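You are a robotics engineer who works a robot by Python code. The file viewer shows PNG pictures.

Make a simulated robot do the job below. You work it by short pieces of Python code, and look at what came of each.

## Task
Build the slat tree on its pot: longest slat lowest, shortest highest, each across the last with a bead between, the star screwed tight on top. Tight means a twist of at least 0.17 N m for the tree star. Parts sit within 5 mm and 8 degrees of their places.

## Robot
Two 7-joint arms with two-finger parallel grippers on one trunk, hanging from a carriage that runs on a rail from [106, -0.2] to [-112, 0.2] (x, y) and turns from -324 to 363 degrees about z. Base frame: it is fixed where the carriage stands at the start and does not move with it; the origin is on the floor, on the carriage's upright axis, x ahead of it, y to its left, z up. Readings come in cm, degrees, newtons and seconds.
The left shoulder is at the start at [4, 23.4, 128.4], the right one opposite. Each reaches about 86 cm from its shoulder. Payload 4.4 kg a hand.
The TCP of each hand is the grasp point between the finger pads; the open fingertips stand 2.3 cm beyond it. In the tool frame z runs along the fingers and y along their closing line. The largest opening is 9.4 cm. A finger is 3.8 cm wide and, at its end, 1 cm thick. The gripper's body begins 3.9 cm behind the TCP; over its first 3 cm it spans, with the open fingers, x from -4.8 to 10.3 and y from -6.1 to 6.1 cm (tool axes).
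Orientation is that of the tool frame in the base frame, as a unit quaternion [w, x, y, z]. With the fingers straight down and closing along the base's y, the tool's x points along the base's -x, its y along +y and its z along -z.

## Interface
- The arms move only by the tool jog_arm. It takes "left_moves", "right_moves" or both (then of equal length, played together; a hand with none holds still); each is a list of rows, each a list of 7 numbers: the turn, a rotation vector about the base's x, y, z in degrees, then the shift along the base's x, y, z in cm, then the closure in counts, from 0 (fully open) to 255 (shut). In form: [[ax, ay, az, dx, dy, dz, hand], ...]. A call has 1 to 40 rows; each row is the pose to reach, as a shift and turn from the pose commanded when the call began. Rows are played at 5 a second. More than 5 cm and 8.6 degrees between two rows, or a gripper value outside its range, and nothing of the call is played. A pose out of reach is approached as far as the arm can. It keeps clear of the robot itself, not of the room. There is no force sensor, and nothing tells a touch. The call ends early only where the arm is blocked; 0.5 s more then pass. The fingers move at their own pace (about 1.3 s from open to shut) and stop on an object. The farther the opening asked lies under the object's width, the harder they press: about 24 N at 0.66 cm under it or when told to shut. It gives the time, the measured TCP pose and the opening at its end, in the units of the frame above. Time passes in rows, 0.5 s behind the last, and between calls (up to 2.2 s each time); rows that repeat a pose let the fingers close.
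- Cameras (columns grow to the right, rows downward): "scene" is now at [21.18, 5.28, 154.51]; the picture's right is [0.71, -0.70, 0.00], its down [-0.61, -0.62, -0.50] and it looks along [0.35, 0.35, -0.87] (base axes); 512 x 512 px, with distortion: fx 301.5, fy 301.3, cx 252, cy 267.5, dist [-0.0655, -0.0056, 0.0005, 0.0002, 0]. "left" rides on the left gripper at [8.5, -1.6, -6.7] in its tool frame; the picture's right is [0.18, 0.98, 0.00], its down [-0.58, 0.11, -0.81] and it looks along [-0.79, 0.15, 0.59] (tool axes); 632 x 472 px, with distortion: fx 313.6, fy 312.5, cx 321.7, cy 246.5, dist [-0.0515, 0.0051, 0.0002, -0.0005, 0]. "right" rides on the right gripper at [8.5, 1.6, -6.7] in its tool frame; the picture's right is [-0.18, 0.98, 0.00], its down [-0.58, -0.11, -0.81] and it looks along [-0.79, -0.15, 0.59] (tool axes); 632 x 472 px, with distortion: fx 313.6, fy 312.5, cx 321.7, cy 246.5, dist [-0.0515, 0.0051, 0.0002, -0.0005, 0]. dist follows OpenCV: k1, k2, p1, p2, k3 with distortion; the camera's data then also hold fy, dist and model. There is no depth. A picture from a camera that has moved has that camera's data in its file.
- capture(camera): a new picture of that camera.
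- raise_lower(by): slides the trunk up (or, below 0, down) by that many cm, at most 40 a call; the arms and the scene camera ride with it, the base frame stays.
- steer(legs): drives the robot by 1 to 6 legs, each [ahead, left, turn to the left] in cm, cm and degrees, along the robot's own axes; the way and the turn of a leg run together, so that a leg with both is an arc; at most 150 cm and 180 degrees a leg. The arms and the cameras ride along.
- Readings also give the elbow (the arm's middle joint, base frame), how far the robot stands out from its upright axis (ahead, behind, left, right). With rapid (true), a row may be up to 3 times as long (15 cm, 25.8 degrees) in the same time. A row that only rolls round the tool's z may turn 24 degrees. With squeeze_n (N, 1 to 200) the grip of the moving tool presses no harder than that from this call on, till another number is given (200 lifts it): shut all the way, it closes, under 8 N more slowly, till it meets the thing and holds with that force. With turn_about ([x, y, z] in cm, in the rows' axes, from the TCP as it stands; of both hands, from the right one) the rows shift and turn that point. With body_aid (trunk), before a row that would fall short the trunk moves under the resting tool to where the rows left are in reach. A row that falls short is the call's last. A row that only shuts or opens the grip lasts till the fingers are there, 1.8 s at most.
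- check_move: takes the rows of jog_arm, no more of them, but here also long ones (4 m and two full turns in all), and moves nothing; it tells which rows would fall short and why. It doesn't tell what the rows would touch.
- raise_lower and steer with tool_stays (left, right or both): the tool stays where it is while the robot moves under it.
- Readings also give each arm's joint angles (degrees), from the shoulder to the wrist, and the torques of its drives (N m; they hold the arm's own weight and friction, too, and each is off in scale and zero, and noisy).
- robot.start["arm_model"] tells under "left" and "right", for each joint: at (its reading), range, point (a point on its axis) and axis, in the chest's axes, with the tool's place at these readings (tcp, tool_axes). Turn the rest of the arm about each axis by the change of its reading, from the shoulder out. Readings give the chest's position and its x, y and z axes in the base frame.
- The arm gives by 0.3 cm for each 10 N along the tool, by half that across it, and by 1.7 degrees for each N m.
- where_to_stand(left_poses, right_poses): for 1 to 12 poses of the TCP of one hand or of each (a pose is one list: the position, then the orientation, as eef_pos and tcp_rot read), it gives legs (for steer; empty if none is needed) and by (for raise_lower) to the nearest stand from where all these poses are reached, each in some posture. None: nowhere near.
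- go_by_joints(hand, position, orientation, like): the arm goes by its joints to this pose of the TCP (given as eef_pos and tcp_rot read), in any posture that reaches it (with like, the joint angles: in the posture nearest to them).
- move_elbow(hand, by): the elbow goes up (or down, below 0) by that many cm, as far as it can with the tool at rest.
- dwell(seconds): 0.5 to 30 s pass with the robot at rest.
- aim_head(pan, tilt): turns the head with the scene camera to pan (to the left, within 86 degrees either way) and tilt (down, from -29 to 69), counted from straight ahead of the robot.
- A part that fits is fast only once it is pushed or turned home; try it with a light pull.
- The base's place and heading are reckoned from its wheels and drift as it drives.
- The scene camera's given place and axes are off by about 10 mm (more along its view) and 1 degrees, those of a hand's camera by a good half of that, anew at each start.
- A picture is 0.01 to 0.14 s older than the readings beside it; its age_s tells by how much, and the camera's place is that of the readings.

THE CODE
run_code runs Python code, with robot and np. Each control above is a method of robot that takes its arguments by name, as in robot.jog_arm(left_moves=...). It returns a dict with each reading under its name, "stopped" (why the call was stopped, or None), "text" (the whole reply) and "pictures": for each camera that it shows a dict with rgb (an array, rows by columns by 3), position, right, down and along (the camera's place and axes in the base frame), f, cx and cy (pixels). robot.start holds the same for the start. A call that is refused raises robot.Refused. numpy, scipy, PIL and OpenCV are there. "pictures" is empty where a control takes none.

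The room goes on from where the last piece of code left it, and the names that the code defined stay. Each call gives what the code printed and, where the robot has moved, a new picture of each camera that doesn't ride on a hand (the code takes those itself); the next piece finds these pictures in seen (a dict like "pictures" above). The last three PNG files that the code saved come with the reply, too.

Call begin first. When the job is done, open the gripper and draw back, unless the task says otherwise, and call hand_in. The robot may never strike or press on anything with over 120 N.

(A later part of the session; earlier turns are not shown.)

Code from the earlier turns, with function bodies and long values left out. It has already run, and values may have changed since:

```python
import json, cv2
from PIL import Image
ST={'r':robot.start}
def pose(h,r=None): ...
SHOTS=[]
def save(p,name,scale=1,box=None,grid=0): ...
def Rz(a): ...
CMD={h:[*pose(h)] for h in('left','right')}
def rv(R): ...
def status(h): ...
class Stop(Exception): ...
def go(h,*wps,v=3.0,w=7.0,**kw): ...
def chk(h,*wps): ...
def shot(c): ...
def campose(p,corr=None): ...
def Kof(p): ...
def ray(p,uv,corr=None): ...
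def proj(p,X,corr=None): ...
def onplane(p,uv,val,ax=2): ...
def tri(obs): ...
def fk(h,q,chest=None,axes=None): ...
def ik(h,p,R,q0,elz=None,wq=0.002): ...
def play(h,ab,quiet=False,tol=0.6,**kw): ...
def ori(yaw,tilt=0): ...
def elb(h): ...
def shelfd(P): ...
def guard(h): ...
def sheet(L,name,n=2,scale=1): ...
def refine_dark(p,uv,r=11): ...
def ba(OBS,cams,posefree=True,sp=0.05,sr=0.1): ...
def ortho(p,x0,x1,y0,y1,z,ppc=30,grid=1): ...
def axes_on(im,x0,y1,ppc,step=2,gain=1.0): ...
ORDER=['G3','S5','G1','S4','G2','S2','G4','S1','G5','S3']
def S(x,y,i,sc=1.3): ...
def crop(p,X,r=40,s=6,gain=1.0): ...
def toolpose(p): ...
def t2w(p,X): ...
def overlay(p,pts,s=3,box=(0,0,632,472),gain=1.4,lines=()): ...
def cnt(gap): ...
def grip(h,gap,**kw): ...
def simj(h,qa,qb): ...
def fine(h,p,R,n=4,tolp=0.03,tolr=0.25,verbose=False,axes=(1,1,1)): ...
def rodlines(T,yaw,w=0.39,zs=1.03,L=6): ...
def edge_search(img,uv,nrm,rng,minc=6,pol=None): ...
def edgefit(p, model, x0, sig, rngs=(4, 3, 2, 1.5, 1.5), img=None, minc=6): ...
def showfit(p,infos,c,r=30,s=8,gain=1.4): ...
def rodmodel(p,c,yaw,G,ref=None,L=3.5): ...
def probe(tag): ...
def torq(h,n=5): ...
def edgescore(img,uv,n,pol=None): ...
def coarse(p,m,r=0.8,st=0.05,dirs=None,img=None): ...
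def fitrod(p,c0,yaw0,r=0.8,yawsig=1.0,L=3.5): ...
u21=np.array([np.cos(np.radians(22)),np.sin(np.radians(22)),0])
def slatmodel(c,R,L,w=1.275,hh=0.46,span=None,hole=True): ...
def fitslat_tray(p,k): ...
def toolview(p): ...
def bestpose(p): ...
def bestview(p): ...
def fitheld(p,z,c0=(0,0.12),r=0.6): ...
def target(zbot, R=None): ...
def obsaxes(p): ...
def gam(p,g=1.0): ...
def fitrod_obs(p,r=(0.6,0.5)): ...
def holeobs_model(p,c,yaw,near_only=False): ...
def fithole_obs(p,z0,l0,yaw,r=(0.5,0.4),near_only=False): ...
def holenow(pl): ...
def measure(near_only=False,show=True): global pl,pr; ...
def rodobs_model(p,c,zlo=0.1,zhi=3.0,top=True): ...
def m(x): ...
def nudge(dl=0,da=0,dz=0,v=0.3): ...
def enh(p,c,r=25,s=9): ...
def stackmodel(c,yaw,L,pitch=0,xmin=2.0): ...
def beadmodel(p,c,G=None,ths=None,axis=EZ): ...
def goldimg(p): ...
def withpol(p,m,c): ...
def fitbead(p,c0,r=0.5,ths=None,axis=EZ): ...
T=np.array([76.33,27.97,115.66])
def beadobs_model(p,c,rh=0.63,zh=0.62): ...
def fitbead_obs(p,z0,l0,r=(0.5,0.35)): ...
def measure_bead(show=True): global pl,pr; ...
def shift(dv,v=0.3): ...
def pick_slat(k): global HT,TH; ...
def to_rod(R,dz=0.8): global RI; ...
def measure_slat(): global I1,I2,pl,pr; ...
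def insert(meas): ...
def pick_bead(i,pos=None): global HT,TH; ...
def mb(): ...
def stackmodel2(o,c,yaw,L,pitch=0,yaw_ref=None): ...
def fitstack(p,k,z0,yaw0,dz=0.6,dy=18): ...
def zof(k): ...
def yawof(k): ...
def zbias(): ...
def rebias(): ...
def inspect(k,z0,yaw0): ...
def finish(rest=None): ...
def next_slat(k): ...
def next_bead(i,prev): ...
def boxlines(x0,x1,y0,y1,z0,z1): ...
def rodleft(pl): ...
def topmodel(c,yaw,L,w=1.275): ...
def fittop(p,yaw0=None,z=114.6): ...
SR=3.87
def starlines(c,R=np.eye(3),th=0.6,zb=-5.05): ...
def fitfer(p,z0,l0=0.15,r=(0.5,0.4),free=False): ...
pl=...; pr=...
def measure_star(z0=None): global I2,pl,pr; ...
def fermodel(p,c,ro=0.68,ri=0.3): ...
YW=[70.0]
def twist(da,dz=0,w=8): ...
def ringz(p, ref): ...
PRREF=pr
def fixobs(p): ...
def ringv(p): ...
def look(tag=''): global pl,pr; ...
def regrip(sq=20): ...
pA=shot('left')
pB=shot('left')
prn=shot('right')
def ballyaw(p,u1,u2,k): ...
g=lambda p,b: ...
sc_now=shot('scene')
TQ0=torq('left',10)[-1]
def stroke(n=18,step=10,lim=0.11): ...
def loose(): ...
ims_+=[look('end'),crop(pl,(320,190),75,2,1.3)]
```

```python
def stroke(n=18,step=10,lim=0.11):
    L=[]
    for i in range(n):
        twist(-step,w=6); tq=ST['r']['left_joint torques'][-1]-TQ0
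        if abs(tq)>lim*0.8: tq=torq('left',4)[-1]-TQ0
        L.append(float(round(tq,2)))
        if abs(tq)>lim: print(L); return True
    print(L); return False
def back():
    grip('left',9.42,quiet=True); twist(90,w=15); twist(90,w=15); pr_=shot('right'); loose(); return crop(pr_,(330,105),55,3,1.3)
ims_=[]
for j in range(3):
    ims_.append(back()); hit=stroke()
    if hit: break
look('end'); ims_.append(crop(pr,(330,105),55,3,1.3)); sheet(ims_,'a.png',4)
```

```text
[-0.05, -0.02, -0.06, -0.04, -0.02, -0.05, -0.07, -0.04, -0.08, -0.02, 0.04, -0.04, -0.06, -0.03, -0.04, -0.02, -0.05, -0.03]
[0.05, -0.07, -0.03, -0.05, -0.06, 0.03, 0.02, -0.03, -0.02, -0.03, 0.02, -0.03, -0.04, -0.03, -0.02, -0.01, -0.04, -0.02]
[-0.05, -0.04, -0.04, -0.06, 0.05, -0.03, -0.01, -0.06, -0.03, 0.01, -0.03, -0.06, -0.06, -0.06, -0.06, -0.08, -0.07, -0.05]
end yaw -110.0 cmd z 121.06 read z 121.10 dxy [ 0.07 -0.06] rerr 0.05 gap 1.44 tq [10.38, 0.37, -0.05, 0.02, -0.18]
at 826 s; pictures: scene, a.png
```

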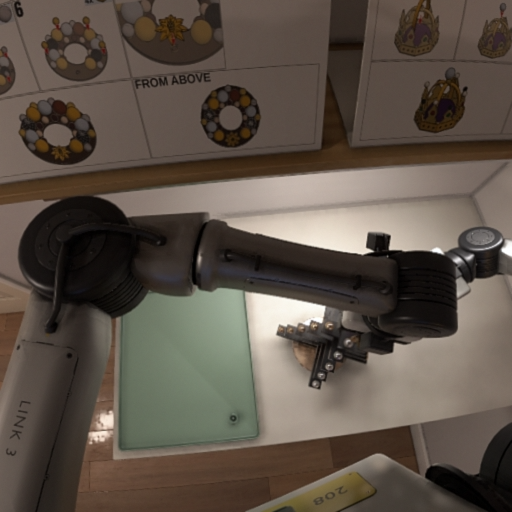

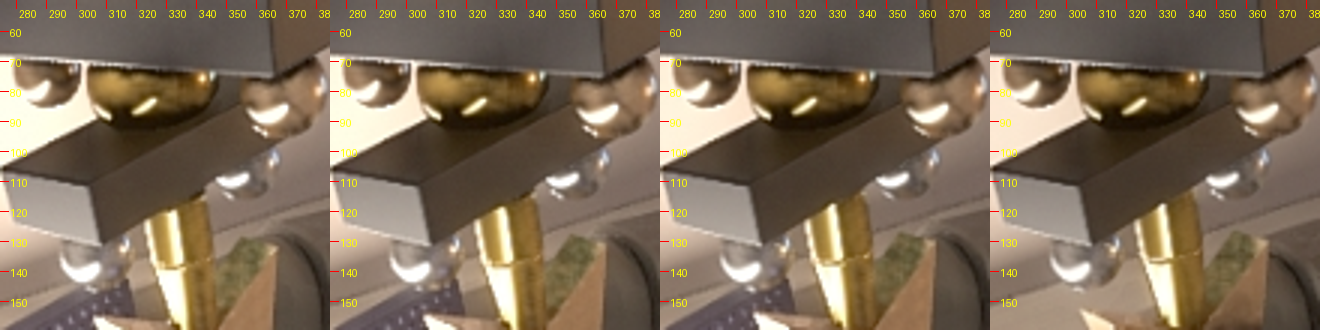

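```python
ims_=[]
for j in range(3):
    ims_.append(back()); hit=stroke()
    if hit: break
look('end'); ims_.append(crop(pr,(330,105),55,3,1.3)); sheet(ims_,'a.png',4)
```

```text
[0.01, -0.06, -0.04, 0.0, 0.01, -0.04, -0.06, -0.07, -0.05, -0.02, -0.08, 0.0, -0.05, 0.02, 0.02, -0.08, -0.07, -0.01]
[0.03, -0.03, -0.08, -0.01, -0.01, -0.02, -0.04, -0.04, -0.04, -0.05, -0.07, -0.04, -0.06, 0.03, 0.0, -0.08, -0.09, -0.15]
end yaw -110.0 cmd z 121.06 read z 121.13 dxy [ 0.05 -0.06] rerr 0.37 gap 1.57 tq [10.15, 0.65, -0.15, -0.1, -0.3]
at 877 s; pictures: scene, a.png
```

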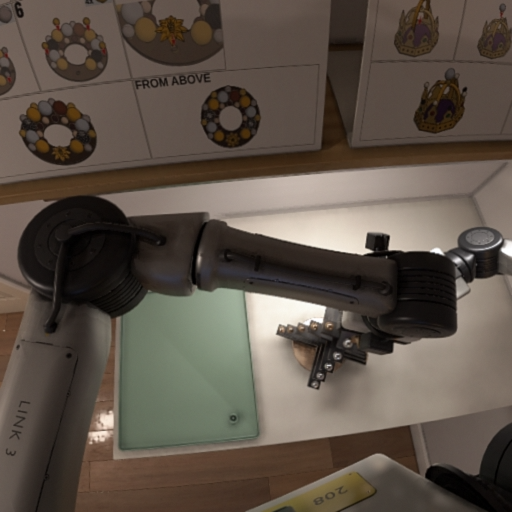

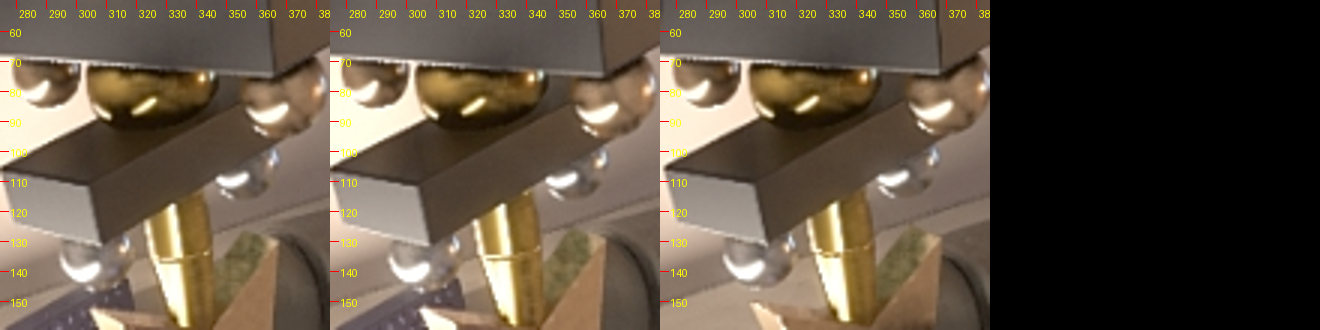

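```python
print(torq('left',6)-np.r_[np.zeros(6),TQ0],ST['r']['left_finger_gap'])
grip('left',9.42,quiet=True); twist(90,w=15); pA=shot('left'); twist(90,w=15); pB=shot('left'); PR1=shot('right'); SC1=shot('scene')
sheet([crop(pA,(320,130),120,3,1.3),crop(pB,(320,130),120,3,1.3)],'a.png',2)
def starmodel(p,c,yaw):
    a=np.radians(90+36*np.arange(11)); r=np.where(np.arange(11)%2==0,SR,SR*0.42); V=np.stack([r*np.cos(a),0*r,r*np.sin(a)],1); X=[];Tn=[]
    for i in (0,1,2,7,8,9):
        for y in(.6,-.6):
            for t in np.linspace(.15,.85,5): X.append(V[i]+(V[i+1]-V[i])*t+[0,y,0]); Tn.append(V[i+1]-V[i])
    for i in (0,2,4,8):
        for y in(-.4,0,.4): X.append(V[i]+[0,y,0]); Tn.append([0,1,0])
    return np.array(X)@Rz(yaw).T+c,np.array(Tn,float)@Rz(yaw).T
def fitstar(p,yaw0):
    q=bestview(p); c=np.array([T[0]+.05,T[1],119.65]); best=None
    for yw in np.arange(yaw0-10,yaw0+10.1,1):
        g,s=coarse(q,starmodel(q,c,yw),0.3,0.06)
        if best is None or s>best[0]: best=(s,yw,g)
    _,yw,g=best
    x,info=edgefit(q,lambda x:starmodel(q,x[:3],x[3]),[c[0]+g[0],c[1]+g[1],c[2],yw],[1,1,.1,5],(2,1.5,1.5)); return x,info,q
x,info,q=fitstar(pB,74); print(x,info['frac']); showfit(q,[info],(320,205),90,3).save('b.png')
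```

```text
[10.49 -0.82 10.38  0.79 -0.12 -0.13 -0.14] 1.57
[ 76.42  27.95 119.77  76.45] 0.7083333333333334
at 885 s; pictures: scene, a.png, b.png
```

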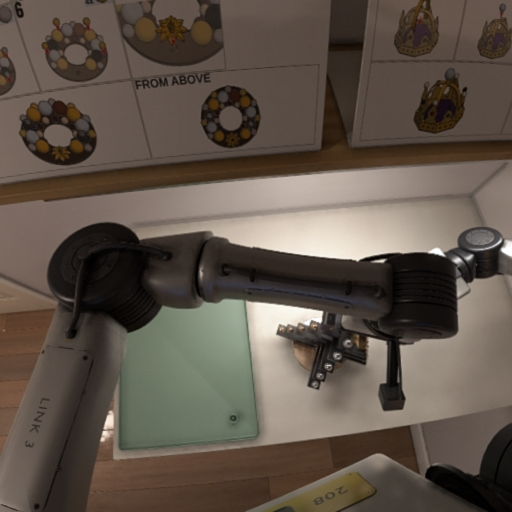

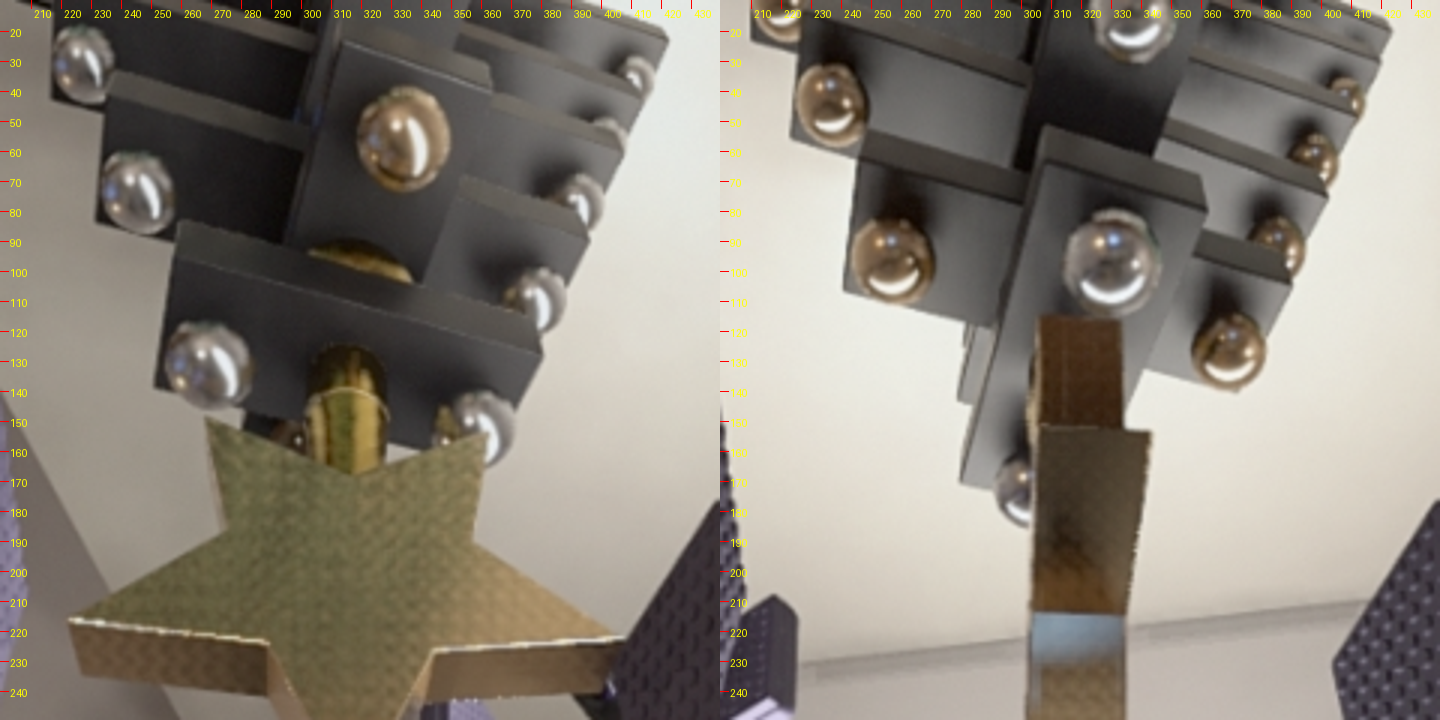

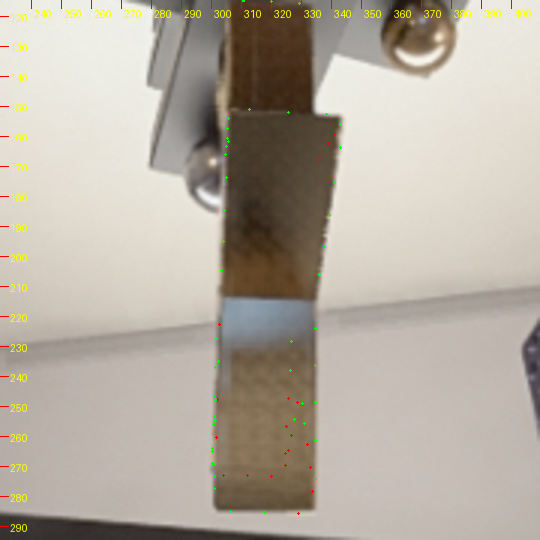

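```python
ballyaw(pA,(269,131),(358,152.7),'S3'); ballyaw(pB,(257.3,96),(369.3,126.7),'G5'); ballyaw(pA,(245.7,73.7),(378,110),'S1'); ballyaw(pB,(237,44.7),(386,93),'G4')
twist(6.7); grip('left',2.2,quiet=True); grip('left',0,squeeze_n=40,quiet=True); go('left',(None,None),(None,None),(None,None),quiet=True)
look('gripped'); t0=torq('left',5); print(t0)
for i in range(4):
    shift([0,0,-0.17],0.08); look('press')
t1=torq('left',6); print(t1,t1-t0)
sheet([crop(PR1,(330,95),65,3,1.3),crop(pr,(330,95),65,3,1.3),crop(pl,(320,190),65,3,1.3)],'a.png',3); PR2=pr; PL2=pl
```

```text
S3 mid [76.39 27.82] span 4.78 yaw-nominal -3.2
G5 mid [76.43 27.91] span 6.55 yaw-nominal -3.5
S1 mid [76.4  27.84] span 8.45 yaw-nominal -2.9
G4 mid [76.39 27.9 ] span 10.30 yaw-nominal -4.5
gripped yaw 76.7 cmd z 121.06 read z 121.15 dxy [0.16 0.1 ] rerr -0.19 gap 1.15 tq [9.87, 1.58, -0.01, -0.22, -0.19]
[10.28 -2.   10.22  1.07  0.   -0.08 -0.15]
press yaw 76.7 cmd z 120.89 read z 121.15 dxy [0.15 0.1 ] rerr -0.10 gap 1.15 tq [7.53, 0.81, 0.03, -0.4, -0.16]
press yaw 76.7 cmd z 120.72 read z 121.15 dxy [0.15 0.1 ] rerr -0.10 gap 1.15 tq [5.48, 0.19, -0.06, -0.32, -0.22]
SHORT t: 893.7
left_eef_pos: [76.46, 28.06, 121.16]
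left_tcp_rot: [0.003, -0.62, 0.785, 0.001]
left_finger_gap: 1.15
left_joint angles: [82.4, -20.1, -91.4, 101.8, 83.0, -92.5, 93.7]
left_joint torques: [8.45, -0.41, 5.29, 0.71, -0.29, -0.08, -0.14]
left_elbow: [44.59, 34.63, 136.09]
right_eef_pos: [88.51, 32.76, 114.01]
right_tcp_rot: [0.122, 0.754, 0.144, -0.629]
right_finger_gap: 6.51
right_joint angles: [96.0, 92.4, -140.6, 115.9, 164.2, -64.3, -128.3]
right_joint torques: [7.68, -0.32, 6.13, 1.86, 0.73, -0.72, 0.0]
right_elbow: [119.08, 19.96, 138.5]
left joints allow a turn about the tool's z of: [260.0, -80.0]
trunk travel left (down, up): [-62.6, 14.4]
robot x, y, heading: [61.58, -0.24, 104.7]
stands out: [45.2, 9.4, 30.8, 67.7]
chest position: [61.39, -0.19, 140.97]
chest axes: [[-0.2519, 0.9677, 0.0002], [-0.9677, -0.2519, -0.0003], [-0.0002, -0.0003, 1.0]]
head pan, tilt: [-20.0, 68.8]
left p=[ 76.46  28.06 121.16] err=[0.03 0.08 0.61] rerr=[ 0.3 -0.2 -0.1] gap=1.15 j=[82.4, -20.1, -91.4, 101.8, 83.0, -92.5, 93.7] el=[44.59, 34.63, 136.09] t=893.7
Traceback (most recent call last):
  File "code96", line 6, in <module>
    shift([0,0,-0.17],0.08); look('press')
    ~~~~~^^^^^^^^^^^^^^^^^^
  File "code55", line 2, in shift
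    def shift(dv,v=0.3): go('left',(CMD['left'][0]+np.array(dv,float),None),v=v,quiet=True)
                         ~~^^^^^^^^^^^^^^^^^^^^^^^^^^^^^^^^^^^^^^^^^^^^^^^^^^^^^^^^^^^^^^^^
  File "code3", line 40, in go
    def go(h,*wps,v=3.0,w=7.0,**kw): return play(h,path(h,wps,v,w),**kw)
                                            ~~~~^^^^^^^^^^^^^^^^^^^^^^^^
  File "code11", line 10, in play
    print('SHORT',r['text']); print(status(h)); raise Stop('short')
                                                ^^^^^^^^^^^^^^^^^^^
Stop: short
at 894 s; pictures: scene
```

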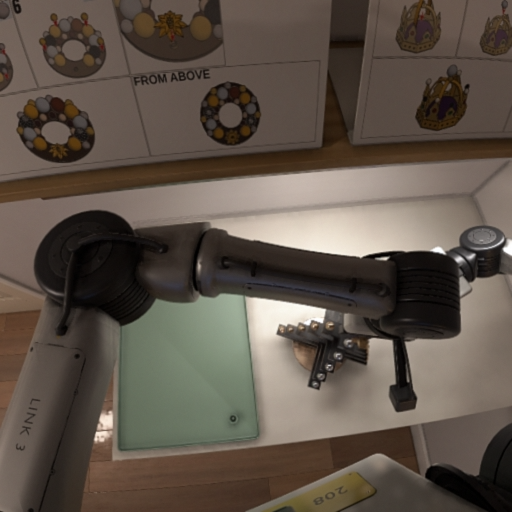

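```python
def twist(da,dz=0,w=8):
    YW[0]+=da; go('left',(CMD['left'][0]+[0,0,dz],ori(YW[0])),w=w,quiet=True,tol=1.5); guard('left')
twist(0,-0.12); PR2=shot('right'); PL2=shot('left')
def tmatch(ref,p,box,m=12):
    G=lambda q:cv2.resize(cv2.cvtColor(q['rgb'],cv2.COLOR_RGB2GRAY),None,fx=4,fy=4,interpolation=cv2.INTER_CUBIC)
    a=G(ref)[box[1]*4:box[3]*4,box[0]*4:box[2]*4]; y0=max(0,box[1]-m); b=G(p)[y0*4:(box[3]+m)*4,(box[0]-m)*4:(box[2]+m)*4]
    _,mx,_,l=cv2.minMaxLoc(cv2.matchTemplate(b,a,cv2.TM_CCOEFF_NORMED)); return (l[0]/4-m,l[1]/4+y0-box[1])
def report():
    global pr
    tq=torq('left',6); pr=shot('right')
    print('yaw %.1f torque %.3f J3 %.1f rerr %.2f gap %.2f z %.2f'%(YW[0],tq[-1]-TQ0,tq[2],rv(pose('left')[1]@CMD['left'][1].T)[2],ST['r']['left_finger_gap'],pose('left')[0][2]),'S3 end',tmatch(PR2,pr,(270,100,312,130)),'G5 end',tmatch(PR2,pr,(355,30,400,70)),'G5 far ball',tmatch(PR2,pr,(277,68,300,88)))
    return tq[-1]-TQ0
report()
for i in range(8):
    twist(-3,w=1.5); tq=report()
    if tq<-0.29 or tmatch(PR2,pr,(270,100,312,130))[0]>3: break
sheet([crop(PR2,(330,95),65,3,1.3),crop(pr,(330,95),65,3,1.3)],'a.png',2)
```

```text
yaw 76.7 torque -0.011 J3 4.7 rerr -0.10 gap 1.15 z 121.16 S3 end (0.0, 0.0) G5 end (0.0, -0.25) G5 far ball (0.0, 0.0)
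yaw 73.7 torque -0.194 J3 4.6 rerr 0.45 gap 1.15 z 121.15 S3 end (0.0, 0.0) G5 end (0.0, -0.25) G5 far ball (-0.25, 0.0)
yaw 70.7 torque -0.234 J3 4.8 rerr 0.34 gap 1.15 z 120.98 S3 end (0.0, 0.0) G5 end (0.0, -0.25) G5 far ball (-0.25, 0.0)
yaw 67.7 torque -0.209 J3 5.8 rerr 0.38 gap 1.15 z 120.98 S3 end (-0.25, 0.0) G5 end (-0.25, 0.0) G5 far ball (-0.25, 0.0)
yaw 64.7 torque -0.506 J3 5.6 rerr 1.12 gap 1.21 z 120.97 S3 end (-0.5, 0.25) G5 end (-0.5, 0.0) G5 far ball (-1.0, 0.25)
at 912 s; pictures: scene, a.png
```

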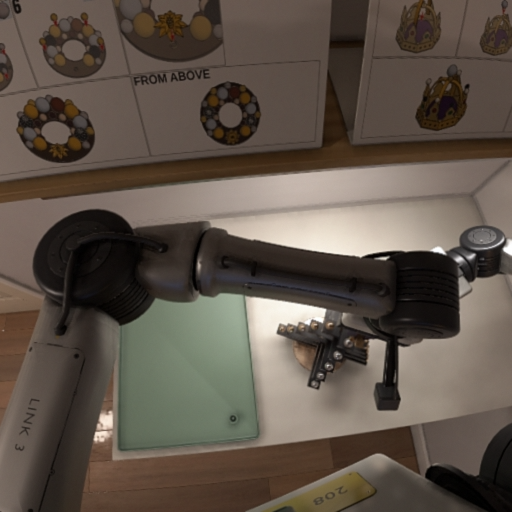

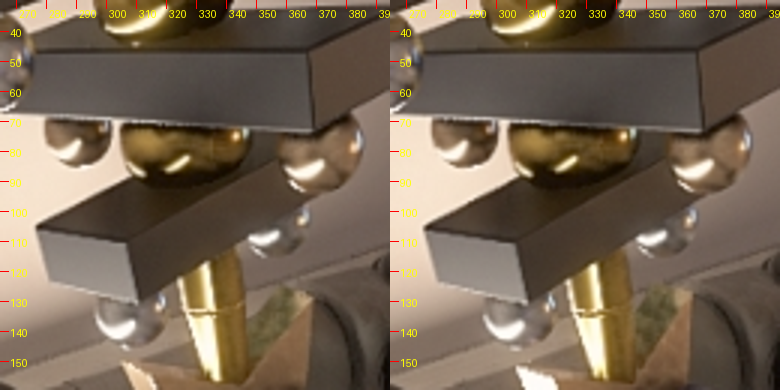

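```python
twist(1.3,w=1); report()
twist(0,0.42); report()
grip('left',9.42,quiet=True,tol=1.5); twist(70-YW[0]); pB=shot('left'); x,info,q=fitstar(pB,66); print('star',x,info['frac'])
twist(-90,w=12); pA=shot('left')
sheet([crop(pA,(320,130),120,3,1.3),crop(pB,(320,130),120,3,1.3)],'a.png',2)
go('left',((T[0],T[1],128),None),v=1.5); guard('left')
```

```text
yaw 66.0 torque -0.244 J3 4.2 rerr 0.33 gap 1.16 z 120.95 S3 end (-0.5, 0.0) G5 end (-1.0, -0.25) G5 far ball (-1.0, 0.0)
yaw 66.0 torque -0.211 J3 8.4 rerr 0.33 gap 1.16 z 120.95 S3 end (-0.75, 0.25) G5 end (-1.0, 0.0) G5 far ball (-1.5, 0.5)
star [ 76.24  28.03 119.69  66.36] 0.4861111111111111
left p=[ 76.3   27.9  128.16] err=[-0.03 -0.07  0.16] rerr=[-0.06 -0.34  0.08] gap=9.37 j=[90.9, -20.0, -85.4, 102.1, 91.7, -93.7, -2.4] el=[44.07, 34.83, 141.87] t=924.8
at 925 s; pictures: scene, a.png
```

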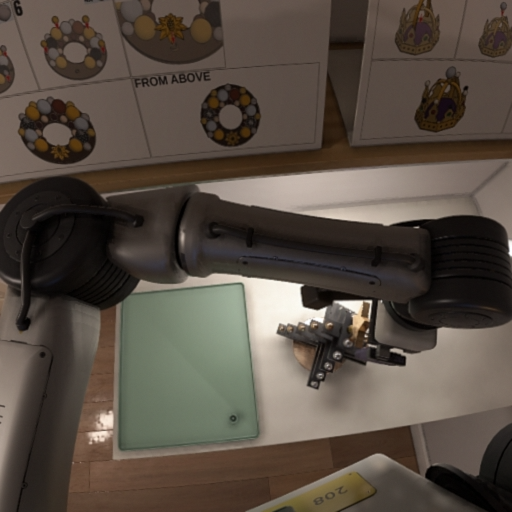

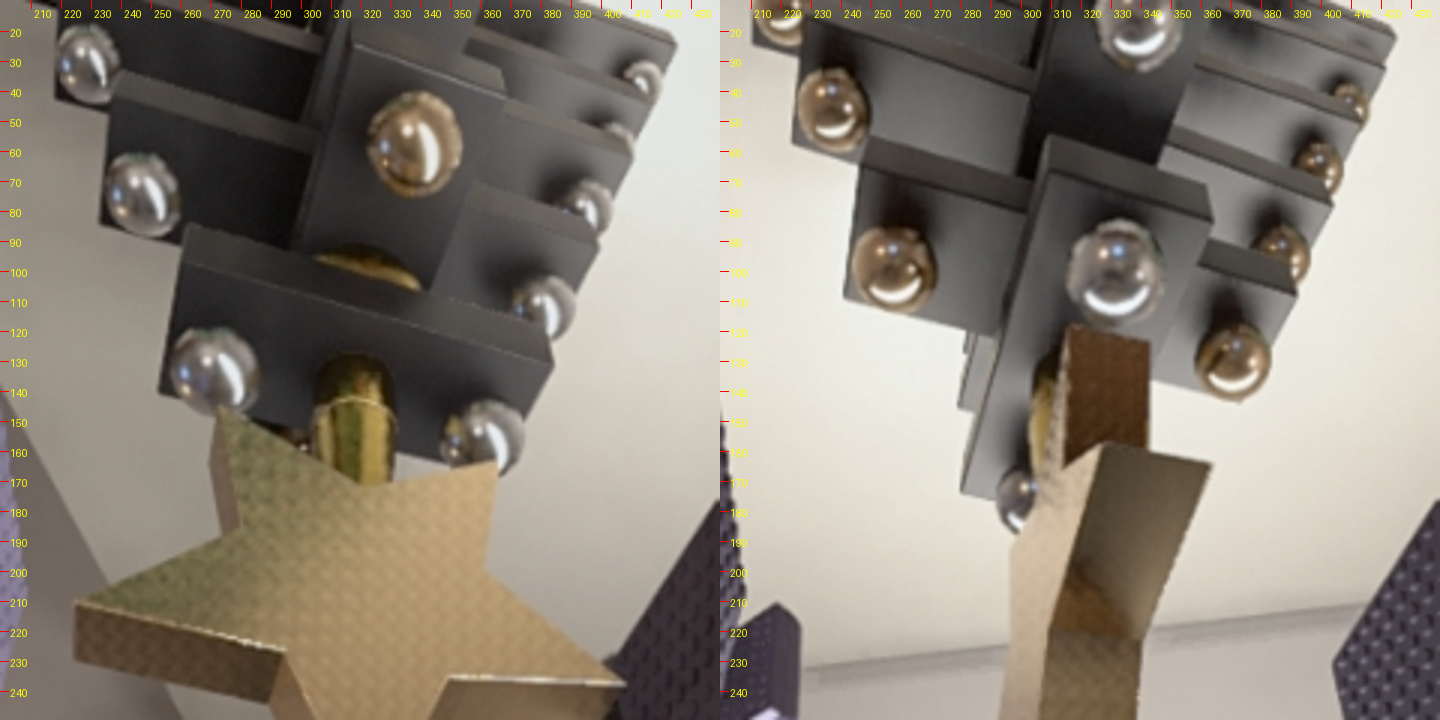

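```python
go('left',((68,28,128),ori(10)),((61,25,122),ori(18,-12)),quiet=True); guard('left'); V1=bestview(shot('left'))
go('left',((58,24,110),ori(16,-22)),quiet=True); guard('left'); V2=bestview(shot('left'))
go('left',((54,24,104),ori(12,-45)),quiet=True); guard('left'); V3=bestview(shot('left'))
T=np.array([76.38,27.93,115.66])
for k in ORDER:
    out=[]
    for V in (V1,V2):
        u,v=proj(V,[T[0],T[1],zof(k)])
        if 15<v<260:
            x,info=fitstack(V,k,zof(k),yawof(k)-3.3,dz=0.3,dy=9); out.append('dz %.2f yaw %.1f fr %.2f'%(x[2]-zof(k),x[3]-yawof(k),info['frac']))
    print(k,out)
sheet([Image.fromarray(gam(V,1.3).astype(np.uint8)).crop((170,0,450,300)).rotate(180) for V in(V1,V2,V3)],'a.png',3,1.9)
```

```text
G3 ['dz 0.12 yaw -3.8 fr 0.59', 'dz -0.19 yaw -3.9 fr 0.68']
S5 ['dz -0.09 yaw -1.5 fr 0.56', 'dz -0.18 yaw -0.6 fr 0.77']
G1 ['dz -0.24 yaw -3.2 fr 0.68', 'dz -0.18 yaw -3.9 fr 0.67']
S4 ['dz -0.24 yaw -3.9 fr 0.68', 'dz -0.19 yaw -4.0 fr 0.56']
G2 ['dz -0.07 yaw -3.2 fr 0.82', 'dz 0.08 yaw -1.9 fr 0.61']
S2 ['dz -0.03 yaw -3.7 fr 0.59', 'dz 0.07 yaw -4.2 fr 0.57']
G4 ['dz 0.11 yaw -0.9 fr 0.62', 'dz -0.07 yaw -6.2 fr 0.86']
S1 ['dz -0.42 yaw -3.7 fr 0.54']
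G5 ['dz -0.08 yaw -3.0 fr 0.77']
S3 ['dz -0.18 yaw -6.6 fr 0.77']
at 930 s; pictures: scene, a.png
```

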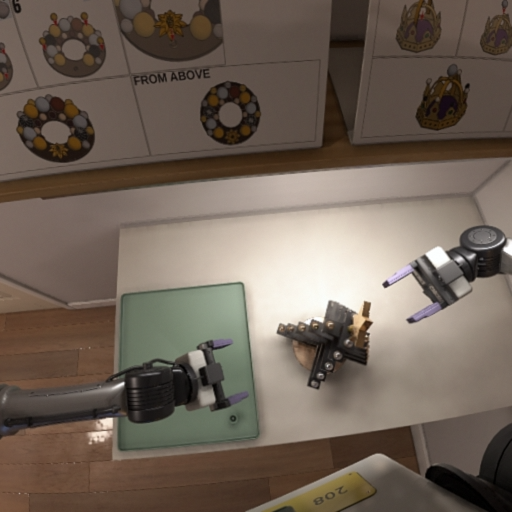

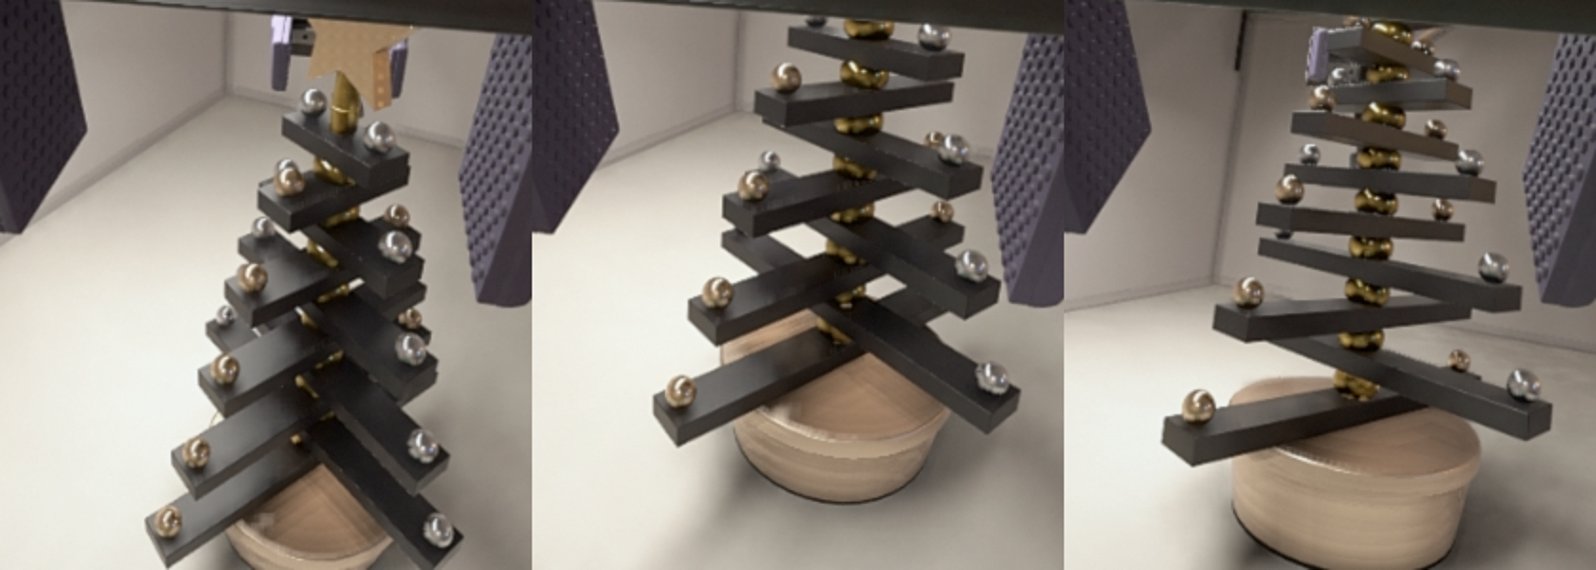

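```python
ballyaw(pA,(271,133.3),(360.3,157),'S3')
go('right',(np.array([76.3,27.9,112.5])+u21*20,ori(202,-65),0),v=1.5,w=4); guard('right')
go('left',((45,25,108),ori(12,-55),0),v=2); guard('left')
pl=shot('left'); pr=shot('right')
sheet([Image.fromarray(q['rgb']).rotate(180) for q in(pl,pr)],'a.png',2,1.2)
```

```text
S3 mid [76.46 27.89] span 4.78 yaw-nominal -4.7
right p=[ 95.    35.4  112.48] err=[ 0.16  0.01 -0.02] rerr=[ 0.04 -0.04 -0.27] gap=9.4 j=[92.9, 96.4, -131.6, 108.8, 149.7, -67.8, -120.8] el=[119.72, 17.57, 139.3] t=931.3
left p=[ 44.77  25.06 108.17] err=[-0.23  0.06  0.17] rerr=[-0.03 -0.09  0.01] gap=9.37 j=[76.9, 51.5, -126.5, 131.4, 48.5, -8.2, 0.9] el=[4.59, 14.3, 133.98] t=932.7
at 933 s; pictures: scene, a.png
```

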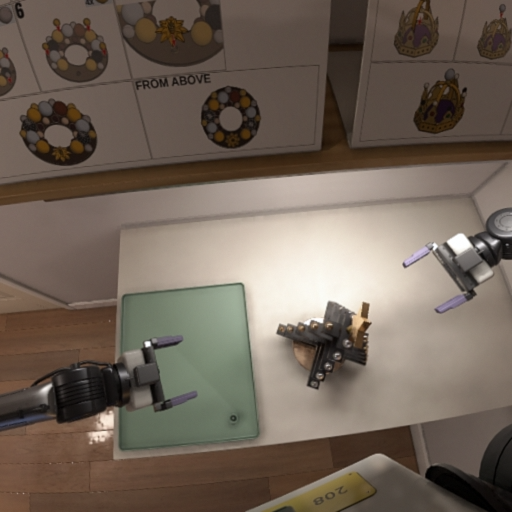

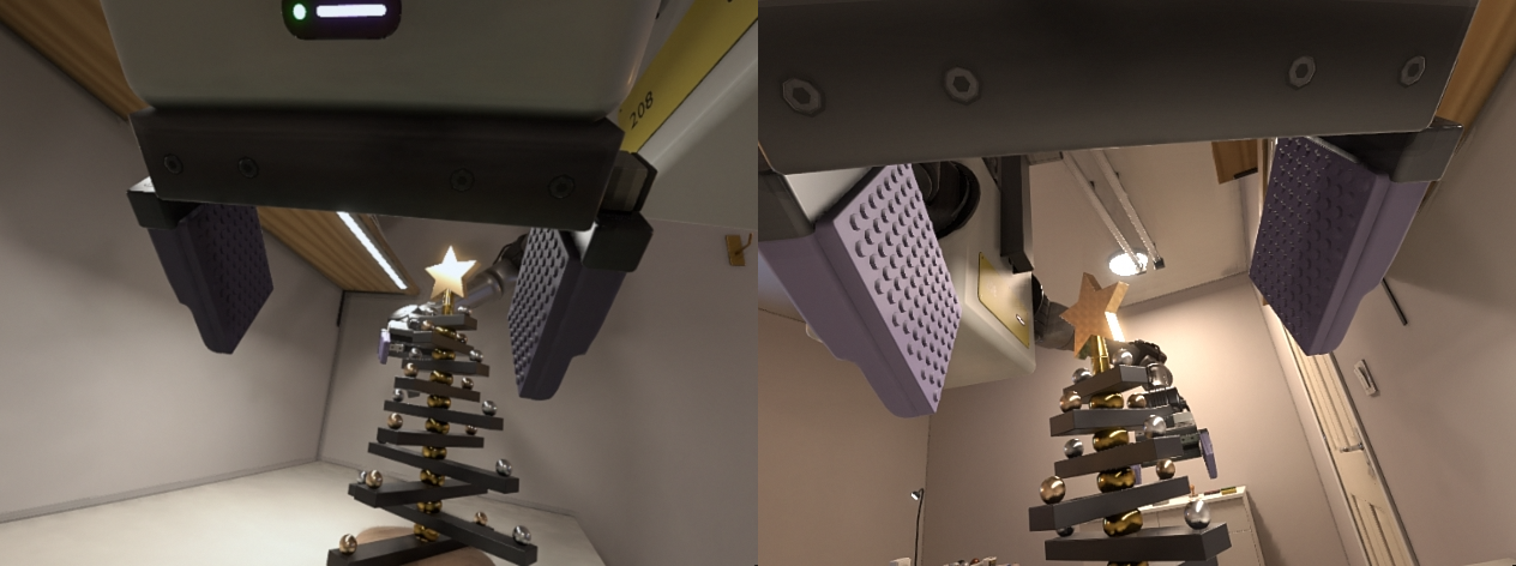

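Request:
hand_in()

```text
Handed in.
```

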